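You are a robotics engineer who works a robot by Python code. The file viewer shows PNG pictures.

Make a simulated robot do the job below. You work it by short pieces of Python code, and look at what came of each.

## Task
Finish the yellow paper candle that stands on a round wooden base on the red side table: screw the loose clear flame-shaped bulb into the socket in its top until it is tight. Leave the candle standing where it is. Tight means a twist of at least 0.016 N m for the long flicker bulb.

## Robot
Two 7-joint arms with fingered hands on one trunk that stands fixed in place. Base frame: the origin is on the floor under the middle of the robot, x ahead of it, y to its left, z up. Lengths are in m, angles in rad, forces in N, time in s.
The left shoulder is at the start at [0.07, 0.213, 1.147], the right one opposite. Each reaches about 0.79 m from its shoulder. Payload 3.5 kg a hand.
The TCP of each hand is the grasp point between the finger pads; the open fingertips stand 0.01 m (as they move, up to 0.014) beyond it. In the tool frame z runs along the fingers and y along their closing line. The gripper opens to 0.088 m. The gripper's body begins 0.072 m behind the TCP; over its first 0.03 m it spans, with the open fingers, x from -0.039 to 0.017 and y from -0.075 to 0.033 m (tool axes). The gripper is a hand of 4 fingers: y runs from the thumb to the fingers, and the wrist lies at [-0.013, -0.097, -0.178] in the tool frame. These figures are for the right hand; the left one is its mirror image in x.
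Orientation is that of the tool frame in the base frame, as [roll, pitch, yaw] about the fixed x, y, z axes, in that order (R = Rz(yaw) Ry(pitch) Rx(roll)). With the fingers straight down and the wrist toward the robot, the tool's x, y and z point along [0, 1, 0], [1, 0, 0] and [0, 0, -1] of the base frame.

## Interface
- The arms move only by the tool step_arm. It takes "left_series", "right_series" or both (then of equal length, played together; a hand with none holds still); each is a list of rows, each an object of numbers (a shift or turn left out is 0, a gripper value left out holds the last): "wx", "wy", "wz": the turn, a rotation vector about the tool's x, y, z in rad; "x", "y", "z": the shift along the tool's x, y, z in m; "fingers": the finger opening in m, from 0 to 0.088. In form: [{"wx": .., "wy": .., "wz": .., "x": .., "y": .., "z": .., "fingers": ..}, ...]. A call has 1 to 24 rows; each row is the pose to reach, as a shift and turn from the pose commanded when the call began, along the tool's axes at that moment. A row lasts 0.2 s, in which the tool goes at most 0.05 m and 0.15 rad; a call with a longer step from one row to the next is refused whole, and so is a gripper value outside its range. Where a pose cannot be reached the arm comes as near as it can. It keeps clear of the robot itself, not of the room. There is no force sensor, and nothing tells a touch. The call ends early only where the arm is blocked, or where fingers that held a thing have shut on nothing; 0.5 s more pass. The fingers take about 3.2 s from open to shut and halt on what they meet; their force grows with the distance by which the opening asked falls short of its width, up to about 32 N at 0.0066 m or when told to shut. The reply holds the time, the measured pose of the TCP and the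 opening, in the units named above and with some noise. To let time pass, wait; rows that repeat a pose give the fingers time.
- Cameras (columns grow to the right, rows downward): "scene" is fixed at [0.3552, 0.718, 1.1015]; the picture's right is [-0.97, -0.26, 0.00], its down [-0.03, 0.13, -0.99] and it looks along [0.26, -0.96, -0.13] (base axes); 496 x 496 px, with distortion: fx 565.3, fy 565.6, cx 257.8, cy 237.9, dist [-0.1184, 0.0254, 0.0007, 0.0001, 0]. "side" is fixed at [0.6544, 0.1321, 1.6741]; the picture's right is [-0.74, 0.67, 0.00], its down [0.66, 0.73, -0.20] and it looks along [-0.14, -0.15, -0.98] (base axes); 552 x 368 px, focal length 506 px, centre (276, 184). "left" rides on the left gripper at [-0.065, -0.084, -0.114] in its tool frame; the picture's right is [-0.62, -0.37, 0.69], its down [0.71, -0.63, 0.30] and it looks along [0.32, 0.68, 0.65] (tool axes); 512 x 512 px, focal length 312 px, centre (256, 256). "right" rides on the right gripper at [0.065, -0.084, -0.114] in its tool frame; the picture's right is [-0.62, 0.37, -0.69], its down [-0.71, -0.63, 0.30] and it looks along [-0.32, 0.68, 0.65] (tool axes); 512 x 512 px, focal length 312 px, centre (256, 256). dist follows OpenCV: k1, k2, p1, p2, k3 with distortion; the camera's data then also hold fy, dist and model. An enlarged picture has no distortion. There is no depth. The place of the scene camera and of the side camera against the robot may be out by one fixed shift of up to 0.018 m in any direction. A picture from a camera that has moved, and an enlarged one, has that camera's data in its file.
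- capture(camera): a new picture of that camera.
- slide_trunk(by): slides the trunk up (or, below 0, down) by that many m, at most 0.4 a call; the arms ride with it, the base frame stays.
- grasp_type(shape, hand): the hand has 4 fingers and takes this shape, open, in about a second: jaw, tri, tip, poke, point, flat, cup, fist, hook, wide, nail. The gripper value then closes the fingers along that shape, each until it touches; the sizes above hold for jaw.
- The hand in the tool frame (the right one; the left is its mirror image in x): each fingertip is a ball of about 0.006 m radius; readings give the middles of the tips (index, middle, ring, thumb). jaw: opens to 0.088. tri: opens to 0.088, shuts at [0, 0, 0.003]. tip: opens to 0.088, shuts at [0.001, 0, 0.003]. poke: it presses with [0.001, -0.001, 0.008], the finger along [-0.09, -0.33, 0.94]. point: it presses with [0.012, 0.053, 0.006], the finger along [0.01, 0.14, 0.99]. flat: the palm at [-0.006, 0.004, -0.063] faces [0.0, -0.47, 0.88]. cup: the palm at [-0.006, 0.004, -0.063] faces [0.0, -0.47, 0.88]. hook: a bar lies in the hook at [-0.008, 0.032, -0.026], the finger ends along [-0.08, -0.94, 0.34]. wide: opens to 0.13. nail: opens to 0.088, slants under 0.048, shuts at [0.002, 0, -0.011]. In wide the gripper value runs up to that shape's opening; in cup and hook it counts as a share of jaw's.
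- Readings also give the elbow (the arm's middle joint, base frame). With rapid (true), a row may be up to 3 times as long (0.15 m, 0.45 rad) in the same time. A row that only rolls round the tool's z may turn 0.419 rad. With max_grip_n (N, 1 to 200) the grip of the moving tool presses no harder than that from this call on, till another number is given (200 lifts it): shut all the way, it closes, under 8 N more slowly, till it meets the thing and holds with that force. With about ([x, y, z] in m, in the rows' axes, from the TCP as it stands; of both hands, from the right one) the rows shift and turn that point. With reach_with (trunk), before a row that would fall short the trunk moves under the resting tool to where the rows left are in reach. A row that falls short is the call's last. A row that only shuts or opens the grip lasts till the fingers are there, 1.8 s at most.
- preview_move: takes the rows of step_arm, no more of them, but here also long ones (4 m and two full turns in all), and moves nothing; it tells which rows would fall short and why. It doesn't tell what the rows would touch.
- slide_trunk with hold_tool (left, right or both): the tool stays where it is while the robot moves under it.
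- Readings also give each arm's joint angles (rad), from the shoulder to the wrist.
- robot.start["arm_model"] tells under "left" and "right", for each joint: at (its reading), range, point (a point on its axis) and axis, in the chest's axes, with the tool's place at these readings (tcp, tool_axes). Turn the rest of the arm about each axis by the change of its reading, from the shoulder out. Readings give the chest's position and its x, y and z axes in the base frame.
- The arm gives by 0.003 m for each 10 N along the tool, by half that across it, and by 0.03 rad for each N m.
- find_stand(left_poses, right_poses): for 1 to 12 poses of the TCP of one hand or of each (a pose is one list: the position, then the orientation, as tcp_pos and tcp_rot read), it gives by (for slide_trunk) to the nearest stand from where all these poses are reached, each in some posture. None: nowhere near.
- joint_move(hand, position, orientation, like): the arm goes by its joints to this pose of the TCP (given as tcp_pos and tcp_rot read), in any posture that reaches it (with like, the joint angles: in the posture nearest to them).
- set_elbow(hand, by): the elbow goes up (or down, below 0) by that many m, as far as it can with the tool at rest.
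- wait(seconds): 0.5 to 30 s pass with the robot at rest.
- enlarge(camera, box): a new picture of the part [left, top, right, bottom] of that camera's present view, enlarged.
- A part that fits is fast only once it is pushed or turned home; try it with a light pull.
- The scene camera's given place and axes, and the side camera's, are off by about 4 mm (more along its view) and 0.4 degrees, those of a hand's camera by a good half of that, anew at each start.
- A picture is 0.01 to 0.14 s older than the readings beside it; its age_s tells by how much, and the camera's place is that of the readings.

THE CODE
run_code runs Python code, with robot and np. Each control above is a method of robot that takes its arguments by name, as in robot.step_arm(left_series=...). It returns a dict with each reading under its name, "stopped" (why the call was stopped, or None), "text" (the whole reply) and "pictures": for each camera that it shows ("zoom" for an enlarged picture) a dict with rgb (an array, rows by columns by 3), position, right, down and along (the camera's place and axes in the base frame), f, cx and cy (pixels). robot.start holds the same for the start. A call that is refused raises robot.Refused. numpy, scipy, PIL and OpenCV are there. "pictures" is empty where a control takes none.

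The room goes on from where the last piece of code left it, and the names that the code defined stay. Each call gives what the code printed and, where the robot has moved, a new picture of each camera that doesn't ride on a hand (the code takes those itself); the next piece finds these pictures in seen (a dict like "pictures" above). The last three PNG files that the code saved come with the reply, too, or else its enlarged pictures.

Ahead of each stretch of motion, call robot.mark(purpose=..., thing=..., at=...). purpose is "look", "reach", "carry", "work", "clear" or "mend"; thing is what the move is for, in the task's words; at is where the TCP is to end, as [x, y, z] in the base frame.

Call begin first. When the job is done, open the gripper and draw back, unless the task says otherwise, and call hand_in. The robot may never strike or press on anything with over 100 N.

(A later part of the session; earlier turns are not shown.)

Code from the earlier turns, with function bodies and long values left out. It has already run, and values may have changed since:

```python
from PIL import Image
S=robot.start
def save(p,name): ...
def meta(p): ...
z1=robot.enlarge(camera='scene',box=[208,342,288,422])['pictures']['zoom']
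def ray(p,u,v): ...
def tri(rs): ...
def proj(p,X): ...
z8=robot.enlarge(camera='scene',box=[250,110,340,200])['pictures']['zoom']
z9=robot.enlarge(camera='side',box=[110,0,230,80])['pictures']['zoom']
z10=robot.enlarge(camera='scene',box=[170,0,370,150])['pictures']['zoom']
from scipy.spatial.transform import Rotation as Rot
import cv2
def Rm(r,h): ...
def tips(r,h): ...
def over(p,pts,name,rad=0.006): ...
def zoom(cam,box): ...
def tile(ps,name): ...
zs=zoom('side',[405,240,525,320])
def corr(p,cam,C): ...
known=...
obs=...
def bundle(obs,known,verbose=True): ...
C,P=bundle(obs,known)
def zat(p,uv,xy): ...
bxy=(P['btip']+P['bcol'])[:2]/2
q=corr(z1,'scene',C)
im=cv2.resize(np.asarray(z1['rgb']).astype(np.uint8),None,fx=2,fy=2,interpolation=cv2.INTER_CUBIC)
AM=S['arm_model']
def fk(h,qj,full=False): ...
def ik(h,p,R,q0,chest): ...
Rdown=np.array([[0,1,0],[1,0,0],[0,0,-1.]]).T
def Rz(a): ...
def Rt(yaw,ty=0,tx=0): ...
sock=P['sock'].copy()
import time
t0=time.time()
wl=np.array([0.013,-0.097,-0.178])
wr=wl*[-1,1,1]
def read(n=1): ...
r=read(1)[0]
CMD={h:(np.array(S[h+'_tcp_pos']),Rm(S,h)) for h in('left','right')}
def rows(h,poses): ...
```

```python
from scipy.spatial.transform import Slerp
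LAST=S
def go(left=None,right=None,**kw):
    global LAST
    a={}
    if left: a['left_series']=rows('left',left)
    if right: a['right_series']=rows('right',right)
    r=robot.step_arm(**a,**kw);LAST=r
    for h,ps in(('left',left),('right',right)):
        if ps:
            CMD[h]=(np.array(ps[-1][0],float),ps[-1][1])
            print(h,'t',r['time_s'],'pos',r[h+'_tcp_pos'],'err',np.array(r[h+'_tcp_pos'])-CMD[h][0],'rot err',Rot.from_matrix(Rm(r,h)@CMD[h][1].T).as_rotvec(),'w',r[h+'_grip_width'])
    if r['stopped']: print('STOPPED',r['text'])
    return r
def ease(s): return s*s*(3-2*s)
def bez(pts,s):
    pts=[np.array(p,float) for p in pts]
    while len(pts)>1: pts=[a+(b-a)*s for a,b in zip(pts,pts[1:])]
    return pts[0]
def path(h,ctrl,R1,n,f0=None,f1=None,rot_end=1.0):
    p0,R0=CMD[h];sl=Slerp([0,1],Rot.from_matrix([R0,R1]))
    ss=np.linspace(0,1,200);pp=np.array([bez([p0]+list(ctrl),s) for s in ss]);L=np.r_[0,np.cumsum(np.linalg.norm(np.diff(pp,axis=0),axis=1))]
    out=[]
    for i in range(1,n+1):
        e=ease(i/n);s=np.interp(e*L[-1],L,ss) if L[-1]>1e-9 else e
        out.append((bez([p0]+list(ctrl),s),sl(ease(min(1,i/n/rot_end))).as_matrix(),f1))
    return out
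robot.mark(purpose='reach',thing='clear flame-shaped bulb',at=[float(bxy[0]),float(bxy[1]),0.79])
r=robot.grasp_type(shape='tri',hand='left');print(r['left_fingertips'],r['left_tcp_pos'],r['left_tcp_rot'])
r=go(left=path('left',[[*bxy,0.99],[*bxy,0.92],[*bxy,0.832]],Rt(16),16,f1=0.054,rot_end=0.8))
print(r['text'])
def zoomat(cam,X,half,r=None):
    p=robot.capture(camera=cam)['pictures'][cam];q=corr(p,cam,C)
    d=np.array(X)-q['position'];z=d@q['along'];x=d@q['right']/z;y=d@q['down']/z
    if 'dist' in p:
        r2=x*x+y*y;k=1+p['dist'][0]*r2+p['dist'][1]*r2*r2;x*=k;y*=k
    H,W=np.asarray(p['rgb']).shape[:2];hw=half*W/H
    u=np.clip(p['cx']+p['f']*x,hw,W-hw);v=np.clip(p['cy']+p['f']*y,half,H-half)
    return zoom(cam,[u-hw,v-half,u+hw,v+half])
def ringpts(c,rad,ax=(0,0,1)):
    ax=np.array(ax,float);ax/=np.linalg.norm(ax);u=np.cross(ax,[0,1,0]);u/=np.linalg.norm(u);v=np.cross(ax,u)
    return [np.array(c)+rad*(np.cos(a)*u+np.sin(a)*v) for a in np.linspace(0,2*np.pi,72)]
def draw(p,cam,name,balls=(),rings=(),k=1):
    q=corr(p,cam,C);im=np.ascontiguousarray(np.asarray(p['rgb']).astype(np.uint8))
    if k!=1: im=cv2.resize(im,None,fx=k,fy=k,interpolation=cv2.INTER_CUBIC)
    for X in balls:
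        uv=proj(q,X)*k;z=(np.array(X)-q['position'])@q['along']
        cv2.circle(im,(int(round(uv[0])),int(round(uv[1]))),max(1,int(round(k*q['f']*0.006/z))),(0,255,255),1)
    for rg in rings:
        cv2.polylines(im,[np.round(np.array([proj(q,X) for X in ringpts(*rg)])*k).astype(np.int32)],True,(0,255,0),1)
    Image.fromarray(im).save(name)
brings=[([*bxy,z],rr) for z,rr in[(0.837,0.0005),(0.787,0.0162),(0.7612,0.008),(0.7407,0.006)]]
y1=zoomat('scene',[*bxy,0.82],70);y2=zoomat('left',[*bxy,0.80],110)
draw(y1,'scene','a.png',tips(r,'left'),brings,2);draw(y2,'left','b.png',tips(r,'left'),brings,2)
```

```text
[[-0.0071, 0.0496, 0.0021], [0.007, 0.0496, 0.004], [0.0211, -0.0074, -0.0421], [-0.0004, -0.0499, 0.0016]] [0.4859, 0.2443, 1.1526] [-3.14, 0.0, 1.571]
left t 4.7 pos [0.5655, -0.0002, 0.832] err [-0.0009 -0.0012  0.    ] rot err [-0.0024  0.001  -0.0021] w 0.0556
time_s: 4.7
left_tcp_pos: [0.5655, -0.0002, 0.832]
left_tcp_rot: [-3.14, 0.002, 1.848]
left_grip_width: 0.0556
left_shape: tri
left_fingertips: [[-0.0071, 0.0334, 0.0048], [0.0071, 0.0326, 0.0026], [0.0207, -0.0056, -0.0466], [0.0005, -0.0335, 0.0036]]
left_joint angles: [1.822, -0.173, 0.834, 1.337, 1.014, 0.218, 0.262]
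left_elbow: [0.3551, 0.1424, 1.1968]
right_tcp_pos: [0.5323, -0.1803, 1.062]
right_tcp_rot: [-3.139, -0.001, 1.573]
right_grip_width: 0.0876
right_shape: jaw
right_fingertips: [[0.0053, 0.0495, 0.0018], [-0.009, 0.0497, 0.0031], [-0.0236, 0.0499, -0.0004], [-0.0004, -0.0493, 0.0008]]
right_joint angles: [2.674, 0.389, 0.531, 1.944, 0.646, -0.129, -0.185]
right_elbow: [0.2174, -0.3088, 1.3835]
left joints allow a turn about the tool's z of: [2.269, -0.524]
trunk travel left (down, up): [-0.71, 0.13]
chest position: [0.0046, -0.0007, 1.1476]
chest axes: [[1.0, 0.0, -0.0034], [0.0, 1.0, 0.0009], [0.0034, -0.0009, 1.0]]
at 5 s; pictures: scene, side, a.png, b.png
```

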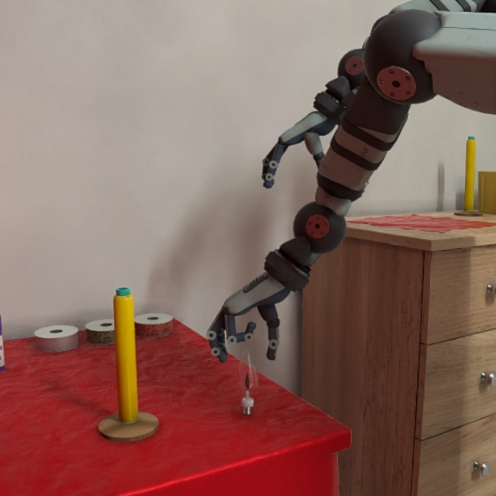

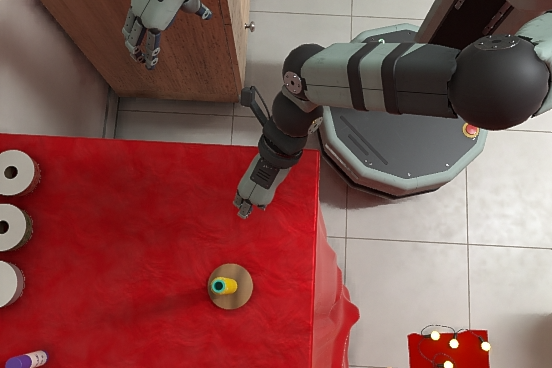

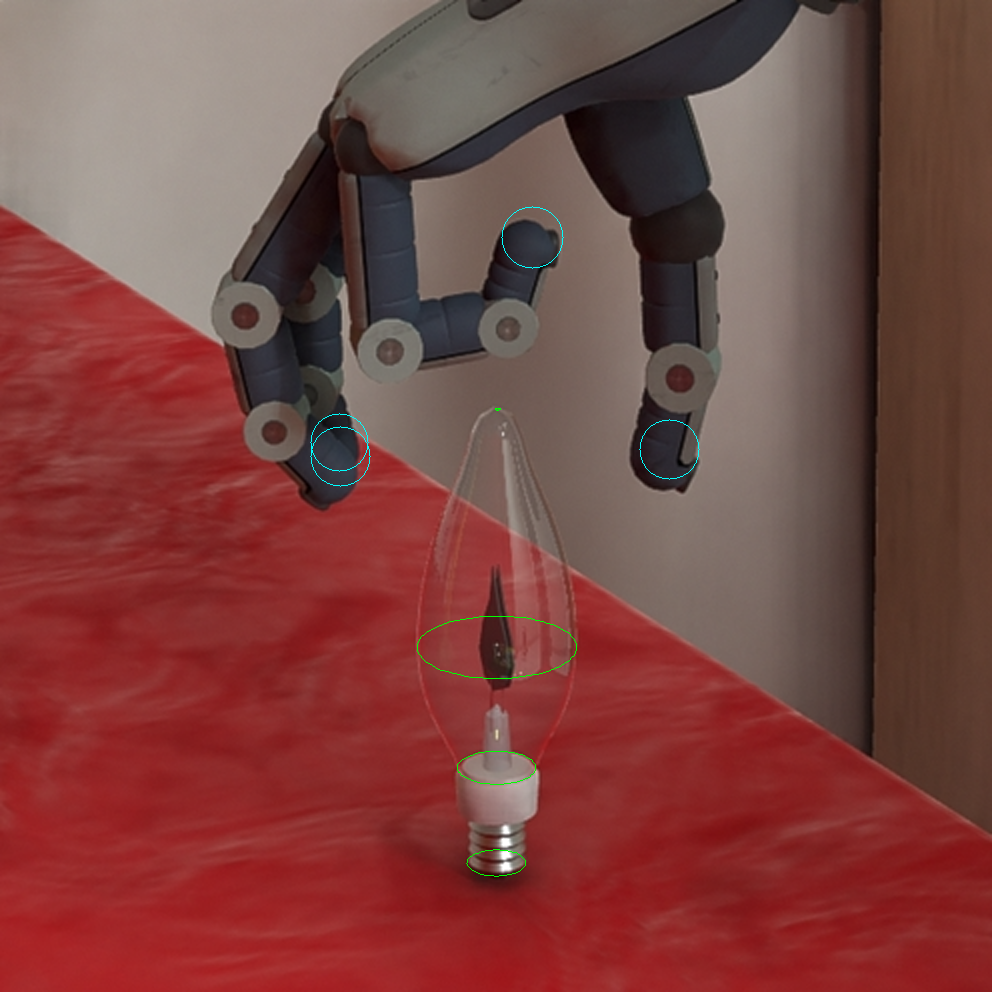

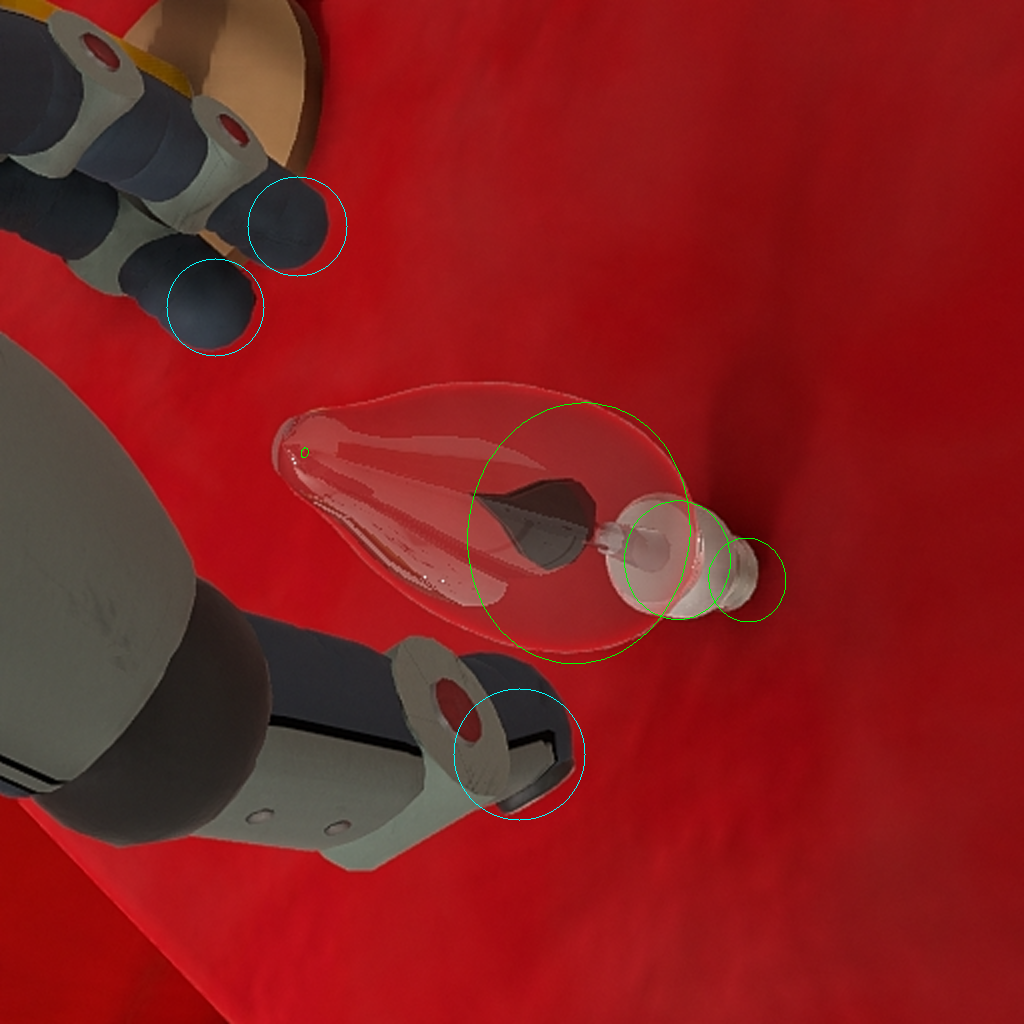

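```python
t1=tips(r,'left');r_pre=r
known+= [('scene',y1,t1[3],(331,229),1.5),('scene',y1,t1[1],(165.5,234),2.5),('scene',y1,t1[2],(263.5,122),2),
('left',y2,t1[0],(142,112),4),('left',y2,t1[1],(105,151.5),3)]
obs+=[('left',y2,'btip',(145.5,223.5),1.5),('left',y2,'bcol',(327.5,276),1.5)]
known=[(c,p,X,uv,s*(2 if (p is z8 or p is z10 or p is z9 or p is zs) else 1)) for c,p,X,uv,s in known]
C,P=bundle(obs,known)
bxy=(P['btip']+P['bcol'])[:2]/2
print('bulb in tool',Rm(r,'left').T@(P['btip']-r['left_tcp_pos']),Rm(r,'left').T@(P['bcol']-r['left_tcp_pos']))
for i in range(4):
    p=robot.capture(camera='left')['pictures']['left'];print(p['position'],p['along'])
save(p,'a.png')
```

```text
28.65668204122153 {'shift': array([-0.0014,  0.0082, -0.0058]), 'scene': (array([-0.002 ,  0.0003, -0.0005]), array([ 0.0023, -0.0006, -0.0038])), 'side': (array([ 0.0015, -0.0012,  0.0013]), array([-0.0019,  0.002 , -0.005 ])), 'left': (array([ 0.0009,  0.0011, -0.0023]), array([-0.0021, -0.0019, -0.0008])), 'right': (array([-0.0018, -0.0009, -0.007 ]), array([-0.0008, -0.0038,  0.0005]))}
base [0.7088 0.0859 0.7455] [0.0007 0.0007 0.0011]
bcol [0.5658 0.0007 0.7643] [0.0004 0.0005 0.0006]
btip [0.5658 0.0005 0.8388] [0.0004 0.0005 0.0005]
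gl [ 1.0337 -0.043   0.836 ] [0.002  0.0011 0.0019]
s1 [ 1.013  -0.1918  0.7674] [0.002  0.0016 0.0017]
s2 [ 0.9416 -0.262   0.7678] [0.0016 0.0015 0.0017]
s3 [ 0.8709 -0.3331  0.7679] [0.0014 0.0015 0.0017]
sock [0.7087 0.0857 0.9334] [0.0006 0.0006 0.0006]
[ 1.2  0.  -2.2  1.2 -0.  -0.2  0.9 -0.  -0.1 -1.1 -3.2 -1.6  0.8 -0.6  0.8 -0.4 -1.1  0.3 -0.4 -0.7  0.2 -0.3 -0.4 -0.9 -0.7 -0.3 -0.5  0.   0.1
  0.6  1.1 -0.5  1.4  0.3  0.6 -0.3  0.1  0.3  1.1  0.1  0.2  0.2  0.3  0.5 -0.4  0.  -0.3 -0.4 -0.6 -1.5 -0.   0.  -0.3 -0.5 -0.9  0.5 -0.1  0.2
 -0.1  0.  -1.  -0.7  0.4  0.3 -0.1 -0.3  0.  -0.1 -0.  -0.1  0.1  0.2 -0.   0.2  0.1  0.4 -0.1  0.2  0.2  0.4  0.1  0.4 -0.2 -0.3  0.2  0.1 -0.1
  0.2 -0.2  0.1  0.9  0.6 -0.  -0.2 -0.1 -0.3]
bulb in tool [ 0.0006  0.0005 -0.0068] [0.0009 0.0007 0.0677]
[ 0.5033 -0.0842  0.9464] [ 0.5675  0.4977 -0.656 ]
[ 0.5033 -0.0842  0.9464] [ 0.5675  0.4977 -0.656 ]
[ 0.5033 -0.0842  0.9464] [ 0.5675  0.4977 -0.656 ]
[ 0.5033 -0.0842  0.9464] [ 0.5675  0.4977 -0.656 ]
at 5 s; pictures: a.png
```

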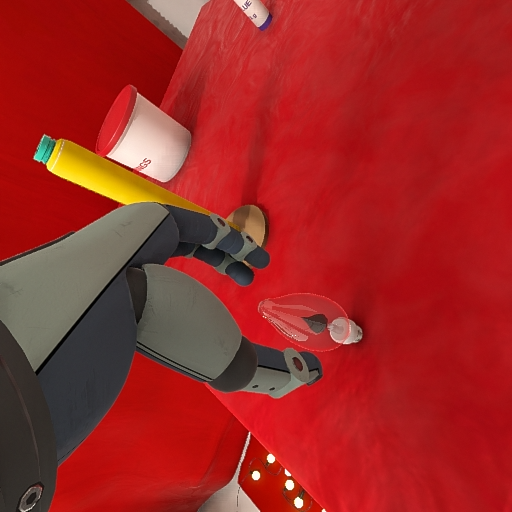

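```python
y3=zoomat('left',P['sock'],43);save(y3,'c.png')
p0,R0=CMD['left']
r=go(left=path('left',[p0+R0[:,0]*0.0005+[0,0,-0.039]],R0,5,f1=0.043))
print(r['left_fingertips'])
brings=[([*bxy,z],rr) for z,rr in[(0.8388,0.0005),(0.7898,0.016),(0.7643,0.008),(0.744,0.006)]]
y4=zoomat('scene',[*bxy,0.80],55);y5=zoomat('left',[*bxy,0.785],110)
draw(y4,'scene','a.png',tips(r,'left'),brings,2);draw(y5,'left','b.png',tips(r,'left'),brings,2)
print('bulb in tool',Rm(r,'left').T@(P['btip']-r['left_tcp_pos']),Rm(r,'left').T@(P['bcol']-r['left_tcp_pos']))
print(proj(corr(y3,'left',C),P['sock']))
```

```text
left t 6.6 pos [0.5656, 0.0012, 0.7946] err [-0.0007 -0.0002  0.0016] rot err [-0.0018 -0.0011 -0.002 ] w 0.0427
[[-0.0071, 0.0273, 0.0023], [0.0071, 0.0276, 0.0042], [0.0207, -0.0056, -0.0466], [-0.0003, -0.0281, 0.0022]]
bulb in tool [-0.0008  0.     -0.0442] [-0.0005  0.0001  0.0303]
[226.7407 256.0646]
at 7 s; pictures: scene, side, c.png, a.png, b.png
```

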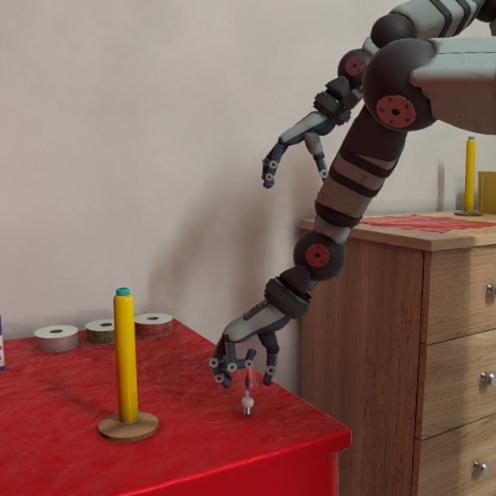

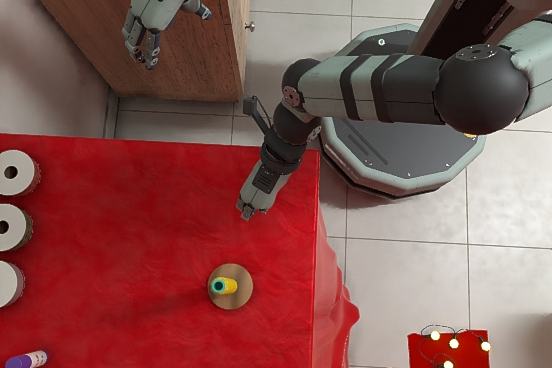

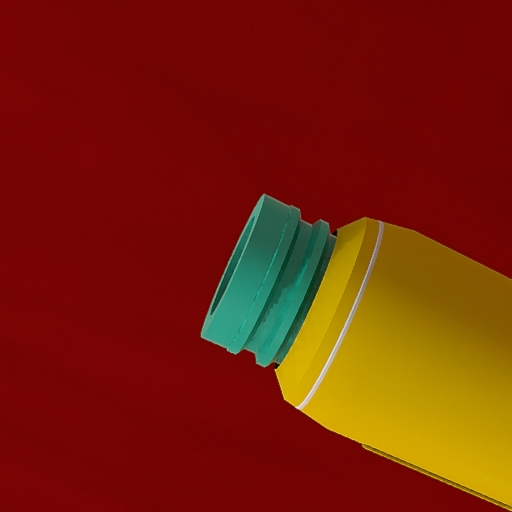

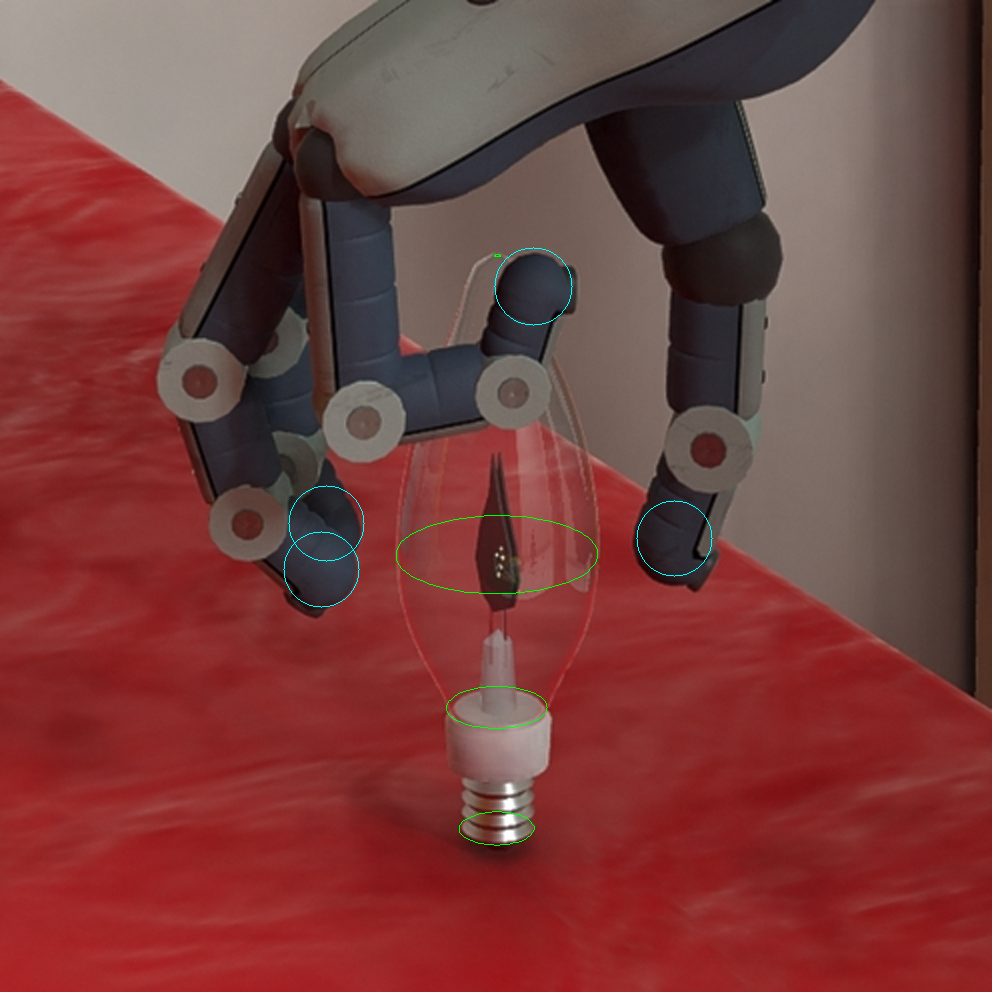

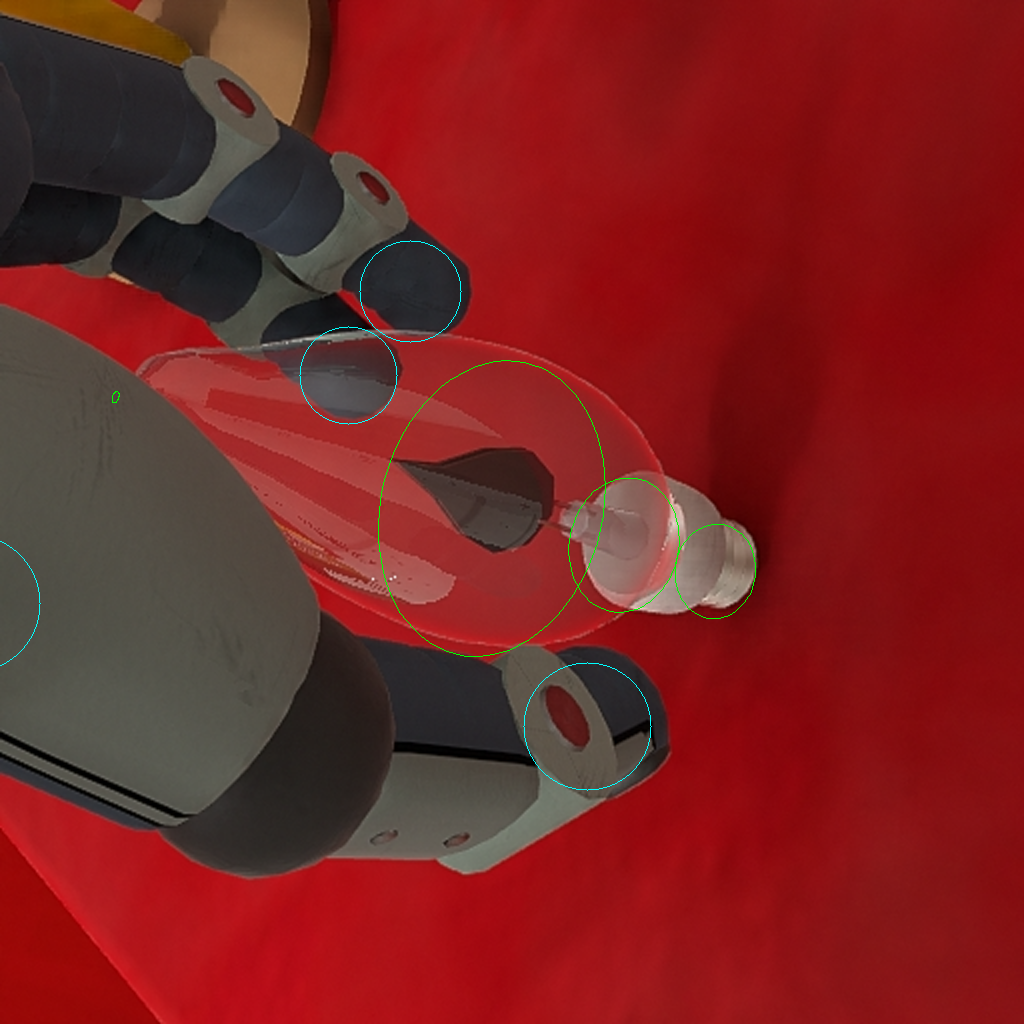

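```python
r_g0=r
p0,R0=CMD['left']
r=go(left=[(p0,R0,0.0)],max_grip_n=4)
print(r['left_fingertips'])
y6=zoomat('scene',[*bxy,0.80],55);y7=zoomat('left',[*bxy,0.785],110)
draw(y6,'scene','a.png',tips(r,'left'),brings,2);draw(y7,'left','b.png',tips(r,'left'),brings,2)
```

```text
left t 8.1 pos [0.5656, 0.0012, 0.7944] err [-0.0007 -0.0002  0.0014] rot err [-0.0024  0.001  -0.0021] w 0.0268
[[-0.0078, 0.0191, 0.0034], [0.0071, 0.0185, 0.0041], [0.0213, -0.0053, -0.0493], [0.0004, -0.0205, 0.0024]]
at 8 s; pictures: scene, side, a.png, b.png
```

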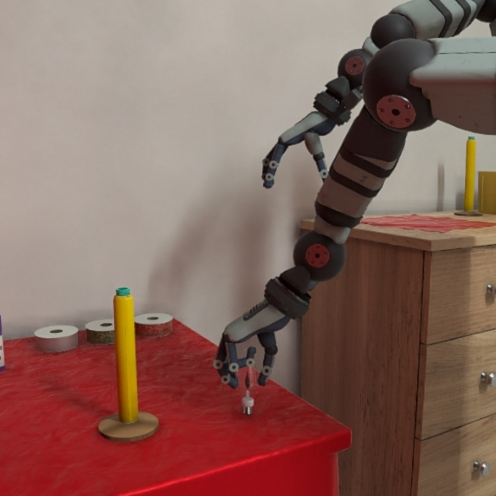

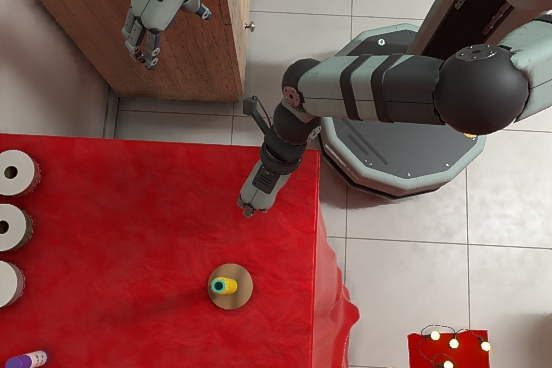

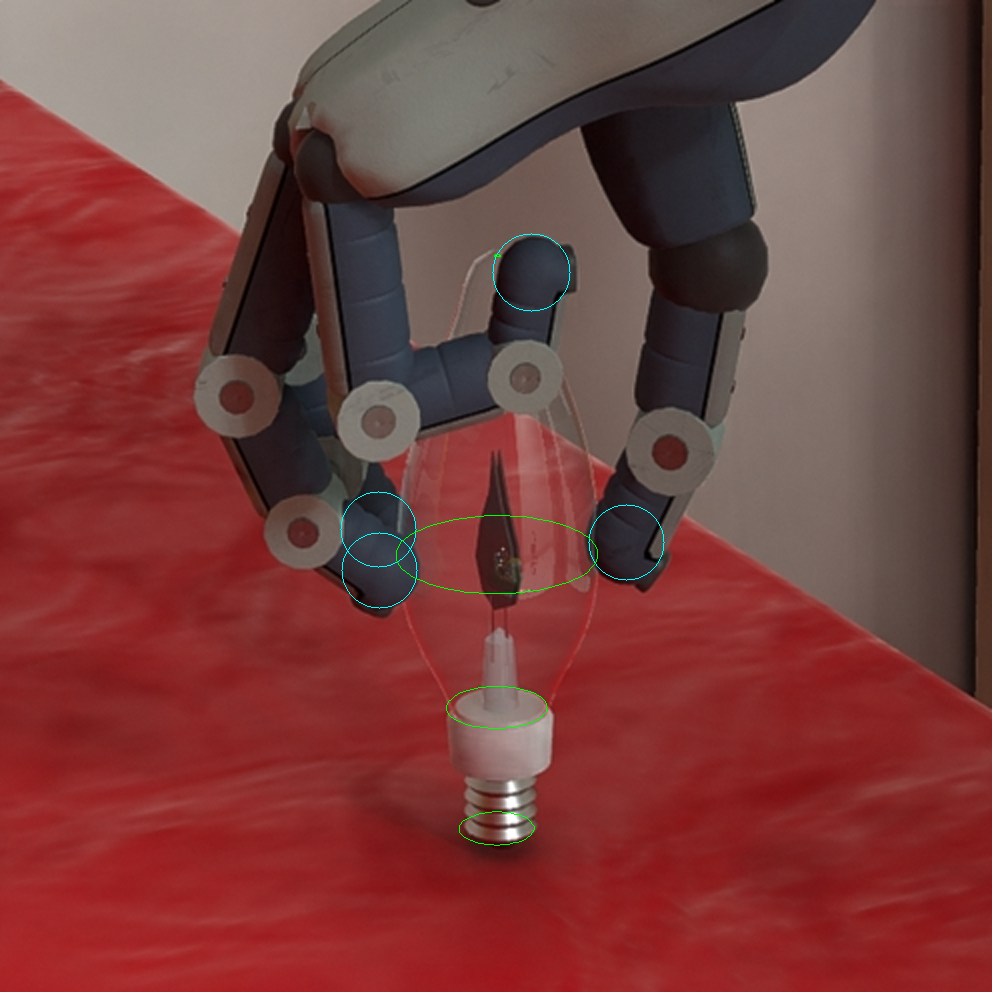

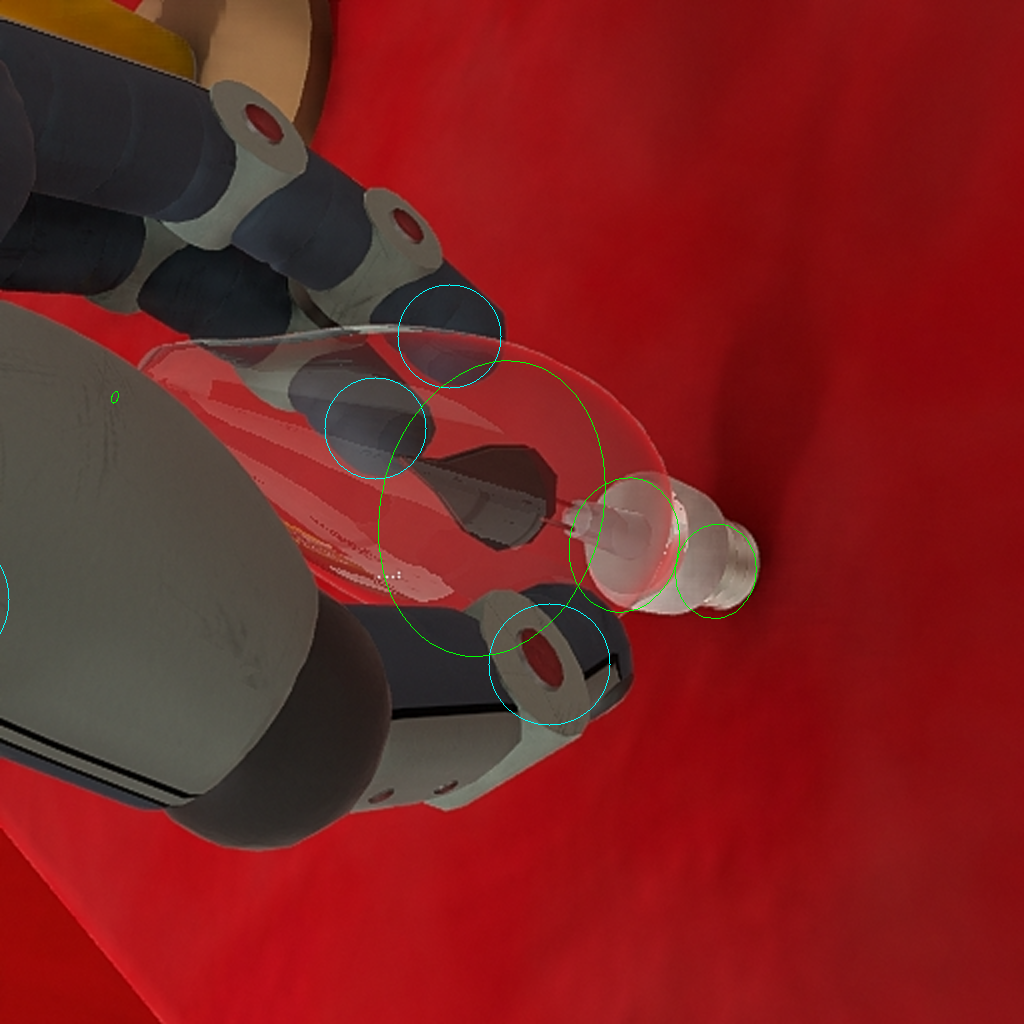

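```python
obs+=[('left',y3,'sock',(232,266),6)]
C,P=bundle(obs,known,False);sock=P['sock'].copy();print(sock)
sx,sy=sock[:2]
pp=path('left',[[p0[0],p0[1],0.97],[0.60,0.02,1.06],[sx,sy,1.05],[sx,sy,0.998]],Rt(20),18)
for p,R,f in pp: print(p,round(np.hypot(p[0]-sx,p[1]-sy),3))
pv=robot.preview_move(left_series=rows('left',pp))['text'];print(pv)
if pv.startswith('every'):
    robot.mark(purpose='carry',thing='clear flame-shaped bulb',at=[float(sx),float(sy),0.998])
    r=go(left=pp);print(r['text'])
    y8=zoomat('scene',[sx,sy,0.98],65);y9=zoomat('left',[sx,sy,0.975],110)
    srings=[(sock,0.009),(sock,0.00625)]
    draw(y8,'scene','a.png',tips(r,'left'),srings,2);draw(y9,'left','b.png',tips(r,'left'),srings,2)
```

```text
[0.7086 0.0858 0.9333]
[0.5663 0.0014 0.7962] 0.165
[0.5664 0.0015 0.8053] 0.165
[0.5666 0.0016 0.8196] 0.165
[0.5673 0.002  0.8383] 0.164
[0.5686 0.0027 0.8607] 0.163
[0.5711 0.0042 0.8859] 0.16
[0.5753 0.0066 0.9131] 0.155
[0.5818 0.0103 0.9412] 0.148
[0.5916 0.016  0.9688] 0.136
[0.6053 0.0241 0.9939] 0.12
[0.6231 0.0346 1.0142] 0.1
[0.644  0.047  1.0272] 0.075
[0.6653 0.0597 1.032 ] 0.051
[0.6843 0.0712 1.0293] 0.028
[0.6985 0.0797 1.0209] 0.012
[0.7062 0.0844 1.0099] 0.003
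[0.7084 0.0857 1.0012] 0.0
[0.7086 0.0858 0.998 ] 0.0
every row is in reach
left fingertips at the last pose, as now bent (base frame): [[0.728, 0.084, 0.996], [0.722, 0.098, 0.995], [0.694, 0.103, 1.048], [0.688, 0.079, 0.997]]
left t 12.9 pos [0.7064, 0.0857, 0.9992] err [-0.0022 -0.0001  0.0012] rot err [ 0.006  -0.0048 -0.0029] w 0.0261
time_s: 12.9
left_tcp_pos: [0.7064, 0.0857, 0.9992]
left_tcp_rot: [3.135, -0.004, 1.917]
left_grip_width: 0.0261
left_shape: tri
left_fingertips: [[-0.0069, 0.0184, 0.0025], [0.0068, 0.0181, 0.0034], [0.0211, -0.0059, -0.0536], [0.0004, -0.0205, 0.0024]]
left_joint angles: [1.895, -0.237, 0.586, 0.501, 0.972, -0.456, -0.26]
left_elbow: [0.3455, 0.1283, 1.2152]
right_tcp_pos: [0.5323, -0.18, 1.0621]
right_tcp_rot: [-3.139, 0.0, 1.573]
right_grip_width: 0.0876
right_shape: jaw
right_fingertips: [[0.0053, 0.0495, 0.0018], [-0.009, 0.0497, 0.0031], [-0.0236, 0.0499, -0.0004], [-0.0004, -0.0493, 0.0008]]
right_joint angles: [2.676, 0.389, 0.531, 1.944, 0.648, -0.129, -0.185]
right_elbow: [0.2174, -0.3088, 1.3835]
left joints allow a turn about the tool's z of: [1.222, 0.0]
trunk travel left (down, up): [-0.71, 0.13]
chest position: [0.0049, -0.0004, 1.1474]
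chest axes: [[1.0, 0.0, -0.0036], [0.0, 1.0, 0.0007], [0.0036, -0.0007, 1.0]]
at 13 s; pictures: scene, side, a.png, b.png
```

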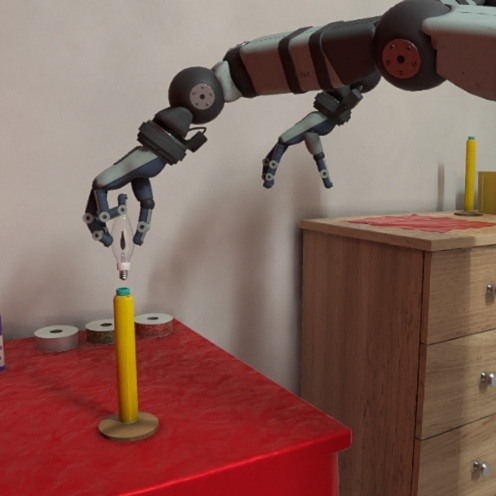

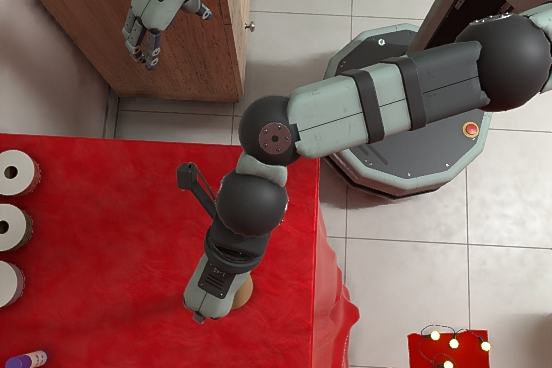

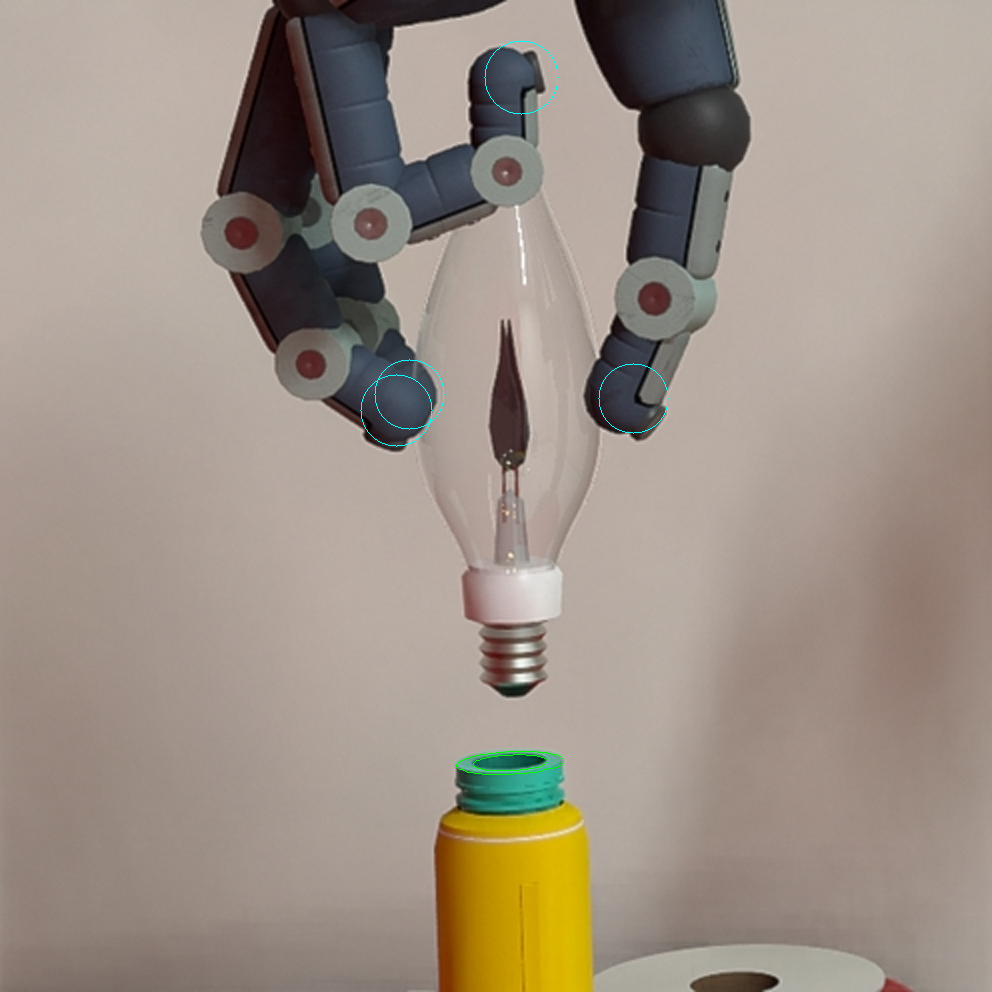

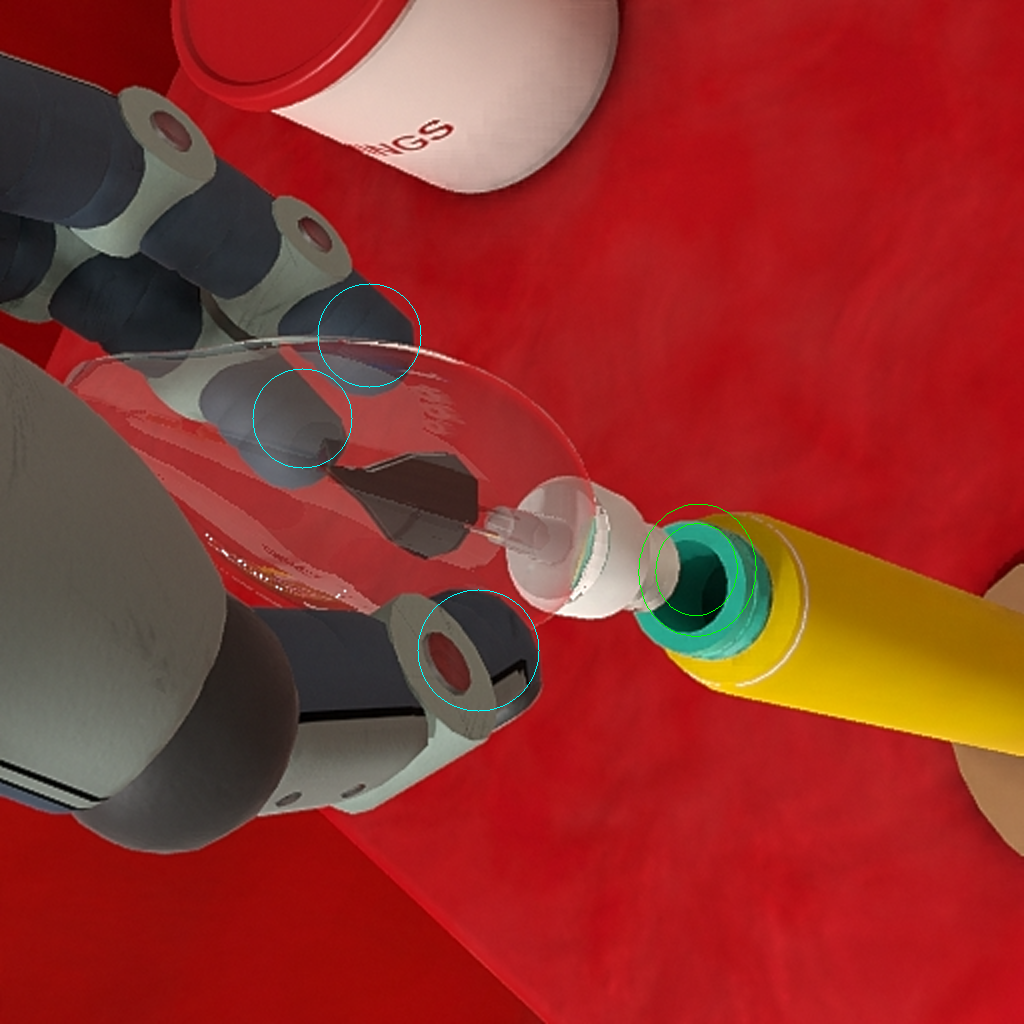

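```python
r_h=r
obs+=[('left',y9,'sock',(690/2,585/2),2),('left',y5,'bcol',(633/2,538/2),2)]
C,P=bundle(obs,known,True);sock=P['sock'].copy();print(sock)
RR=Rt(-34,60);print(RR)
ap=RR[:,2].copy();ap[2]=0;ap/=np.linalg.norm(ap)
pR=np.array([sock[0],sock[1],0.83])-0.0026*ap
ppr=path('right',[[0.54,-0.18,0.90],pR-0.17*ap,pR],RR,20,f1=0.056,rot_end=0.8)
qj=np.array(r['right_joint angles'])
L=fk('left',r['left_joint angles'],True)[2]+r['chest position']
lc=np.array(y9['position']);Lp=np.vstack([L[3:],(L[3]+L[4])/2,lc,r['left_tcp_pos']])
for p,R,f in ppr:
    qj,e=ik('right',p,R,qj,np.array(r['chest position']));Q=fk('right',qj,True)[2]+r['chest position']
    cam=p+R@[0.065,-0.084,-0.114];Qp=np.vstack([Q[3:],(Q[3]+Q[4])/2,cam,p])
    print(p,cam,Q[3],round(np.linalg.norm(Qp[:,None]-Lp[None],axis=2).min(),3),R.T@(np.array([sock[0],sock[1],p[2]])-p))
print(robot.preview_move(right_series=rows('right',ppr))['text'])
```

```text
38.38994341801586 {'shift': array([-0.0025,  0.0087, -0.0063]), 'scene': (array([-0.0016, -0.0002,  0.0014]), array([ 0.0021, -0.002 , -0.0036])), 'side': (array([ 0.002 , -0.0005,  0.0022]), array([-0.0011,  0.0001, -0.0068])), 'left': (array([ 0.001 ,  0.0006, -0.003 ]), array([-0.0037, -0.0024, -0.0009])), 'right': (array([-0.0018, -0.0008, -0.0074]), array([-0.    , -0.0044, -0.0003]))}
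base [0.708  0.0861 0.7459] [0.0006 0.0006 0.001 ]
bcol [0.5659 0.0001 0.7639] [0.0004 0.0005 0.0006]
btip [0.5657 0.0003 0.8389] [0.0004 0.0005 0.0005]
gl [ 1.0329 -0.0421  0.8363] [0.002  0.001  0.0019]
s1 [ 1.0126 -0.191   0.7676] [0.0019 0.0015 0.0016]
s2 [ 0.9415 -0.2613  0.7679] [0.0015 0.0014 0.0016]
s3 [ 0.871  -0.3326  0.7679] [0.0014 0.0015 0.0017]
sock [0.7079 0.0862 0.9335] [0.0005 0.0005 0.0005]
[ 1.3 -0.2 -2.2  1.  -0.1 -0.4  0.7 -0.2 -0.2 -1.3 -3.5 -1.7  0.6 -0.3  0.6 -0.1 -1.1  0.5 -0.3 -0.5  0.3 -0.2 -0.6 -0.9 -0.6 -0.2 -0.4  0.1  0.2
  0.6  1.2 -0.7  1.2  0.4  0.4 -0.3 -0.2  0.2  1.   0.3  0.3  0.4  0.7  0.5  0.1  0.1  0.   0.6 -0.8 -1.4  0.2 -0.   0.2 -0.3 -0.8  0.6 -0.2 -0.1
 -0.6 -0.  -1.  -0.3 -0.3  0.2 -0.2 -0.3 -0.  -0.1 -0.1 -0.1  0.1  0.1  0.   0.1  0.   0.4 -0.1  0.2  0.2  0.3  0.1  0.4 -0.2 -0.2  0.1  0.  -0.1
  0.1  0.1  0.2  1.9  0.2 -0.8 -0.   0.7 -2.5 -1.9  1.2 -0.3  0.1 -0.2  0.3]
[0.7079 0.0862 0.9335]
[[ 0.2796  0.829   0.4843]
 [ 0.4145 -0.5592  0.718 ]
 [ 0.866   0.     -0.5   ]]
[ 0.5322 -0.1767  1.0585] [ 0.4483 -0.1127  1.1732] [ 0.2235 -0.3122  1.3826] 0.184 [0.2636 0.1747 0.0032]
[ 0.5327 -0.1767  1.0494] [ 0.4488 -0.115   1.1653] [ 0.2268 -0.3184  1.3778] 0.188 [0.2662 0.1695 0.0134]
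[ 0.534  -0.1761  1.0351] [ 0.4498 -0.1179  1.1527] [ 0.2324 -0.3273  1.3696] 0.193 [0.2688 0.1609 0.0293]
[ 0.5362 -0.1741  1.0164] [ 0.4516 -0.1207  1.1359] [ 0.2407 -0.3373  1.3578] 0.2 [0.2695 0.1487 0.0496]
[ 0.5399 -0.1698  0.9942] [ 0.4546 -0.1222  1.1156] [ 0.2521 -0.3466  1.342 ] 0.209 [0.266  0.1331 0.0724]
[ 0.5456 -0.1623  0.9698] [ 0.4591 -0.1213  1.0927] [ 0.2665 -0.3535  1.3223] 0.218 [0.2566 0.1146 0.0956]
[ 0.5536 -0.1509  0.9446] [ 0.4655 -0.1169  1.0685] [ 0.2834 -0.3563  1.2988] 0.22 [0.24   0.094  0.1162]
[ 0.5641 -0.1351  0.9203] [ 0.4739 -0.1084  1.0445] [ 0.3014 -0.3538  1.2726] 0.215 [0.2167 0.0729 0.1317]
[ 0.5769 -0.1155  0.8983] [ 0.4842 -0.0959  1.022 ] [ 0.3191 -0.3455  1.2448] 0.209 [0.1882 0.0529 0.1401]
[ 0.5914 -0.0929  0.8796] [ 0.4961 -0.08    1.0021] [ 0.3348 -0.332   1.2169] 0.204 [0.157  0.0355 0.1405]
[ 0.607  -0.0684  0.8643] [ 0.5089 -0.0615  0.9852] [ 0.3474 -0.3146  1.1901] 0.198 [0.1258 0.0216 0.1333]
[ 0.6231 -0.0432  0.8526] [ 0.5224 -0.0415  0.9715] [ 0.3565 -0.2947  1.1651] 0.193 [0.0971 0.0115 0.1198]
[ 0.6391 -0.0183  0.844 ] [ 0.536  -0.0207  0.9608] [ 0.3622 -0.2736  1.1425] 0.19 [0.0723 0.005  0.102 ]
[0.6544 0.0053 0.8379] [ 0.5494 -0.0001  0.9529] [ 0.3648 -0.2519  1.1229] 0.185 [0.0521 0.0014 0.0817]
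[0.6686 0.027  0.834 ] [0.5624 0.0198 0.9478] [ 0.365  -0.2302  1.1068] 0.167 [ 0.0362 -0.      0.0611]
[0.6811 0.0461 0.8318] [0.5745 0.0382 0.945 ] [ 0.3635 -0.2093  1.0947] 0.15 [ 0.0241 -0.0002  0.0417]
[0.6916 0.0619 0.8306] [0.5849 0.0539 0.9439] [ 0.3607 -0.1902  1.0853] 0.137 [ 0.0146 -0.0001  0.0253]
[0.6996 0.0738 0.8301] [0.5929 0.0659 0.9434] [ 0.3572 -0.1742  1.0777] 0.128 [ 0.0074 -0.      0.0129]
[0.7047 0.0814 0.83  ] [0.598  0.0734 0.9433] [ 0.3541 -0.1631  1.0723] 0.123 [ 0.0029 -0.      0.005 ]
[0.7064 0.084  0.83  ] [0.5998 0.0761 0.9433] [ 0.3527 -0.159   1.0703] 0.121 [ 0.0013 -0.      0.0023]
every row is in reach
right fingertips at the last pose, as now bent (base frame): [[0.75, 0.058, 0.834], [0.747, 0.053, 0.821], [0.742, 0.045, 0.811], [0.666, 0.111, 0.83]]
at 13 s; pictures: scene, side
```

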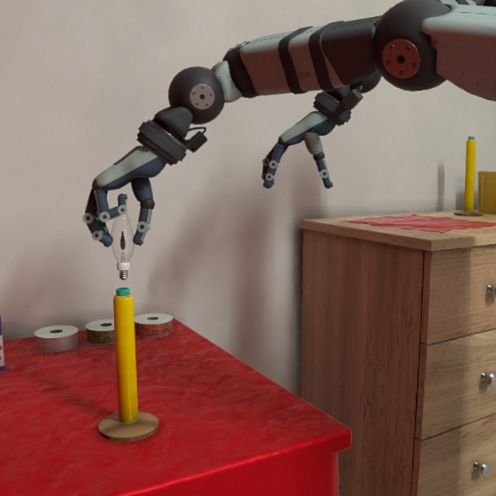

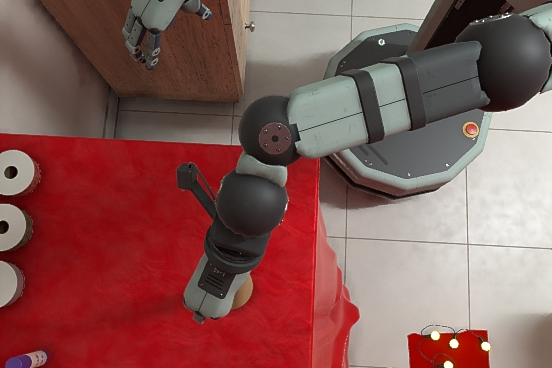

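```python
robot.mark(purpose='reach',thing='yellow paper candle',at=[float(v) for v in pR])
r=robot.grasp_type(shape='tri',hand='right');print(r['right_tcp_pos'],r['right_tcp_rot'])
r=go(right=ppr);print(r['text'])
crings=[([sock[0],sock[1],z],0.0128) for z in (0.83,0.9215)]+[(sock,0.009)]
w1=zoomat('scene',[sock[0],sock[1],0.83],55);w2=robot.capture(camera='right')['pictures']['right'];w3=zoomat('left',[sock[0],sock[1],0.85],70)
draw(w1,'scene','a.png',tips(r,'right'),crings,2);draw(w2,'right','b.png',tips(r,'right'),crings,2);draw(w3,'left','c.png',tips(r,'right'),crings,2)
```

```text
[0.5325, -0.1801, 1.062] [-3.139, 0.0, 1.573]
right t 18.8 pos [0.7082, 0.0811, 0.8306] err [ 0.0018 -0.0029  0.0006] rot err [-0.0023  0.0006 -0.0018] w 0.057
time_s: 18.8
left_tcp_pos: [0.7075, 0.0861, 0.9981]
left_tcp_rot: [3.135, -0.004, 1.917]
left_grip_width: 0.0261
left_shape: tri
left_fingertips: [[-0.0069, 0.0184, 0.0025], [0.0068, 0.0181, 0.0034], [0.0211, -0.0059, -0.0536], [0.0004, -0.0207, 0.0022]]
left_joint angles: [1.897, -0.237, 0.59, 0.506, 0.974, -0.452, -0.258]
left_elbow: [0.3452, 0.1288, 1.2154]
right_tcp_pos: [0.7082, 0.0811, 0.8306]
right_tcp_rot: [3.14, -1.045, 0.977]
right_grip_width: 0.057
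right_shape: tri
right_fingertips: [[0.0073, 0.0341, 0.0044], [-0.0074, 0.0338, 0.0024], [-0.0205, -0.006, -0.0473], [-0.0008, -0.0351, 0.0035]]
right_joint angles: [1.393, -0.094, 0.874, 0.826, 0.101, 0.56, 0.36]
right_elbow: [0.3544, -0.1635, 1.0767]
right joints allow a turn about the tool's z of: [0.698, -0.698]
trunk travel left (down, up): [-0.71, 0.13]
chest position: [0.0056, 0.0006, 1.1461]
chest axes: [[1.0, 0.0, -0.0044], [0.0, 1.0, 0.0001], [0.0044, -0.0001, 1.0]]
at 19 s; pictures: scene, side, a.png, b.png, c.png
```

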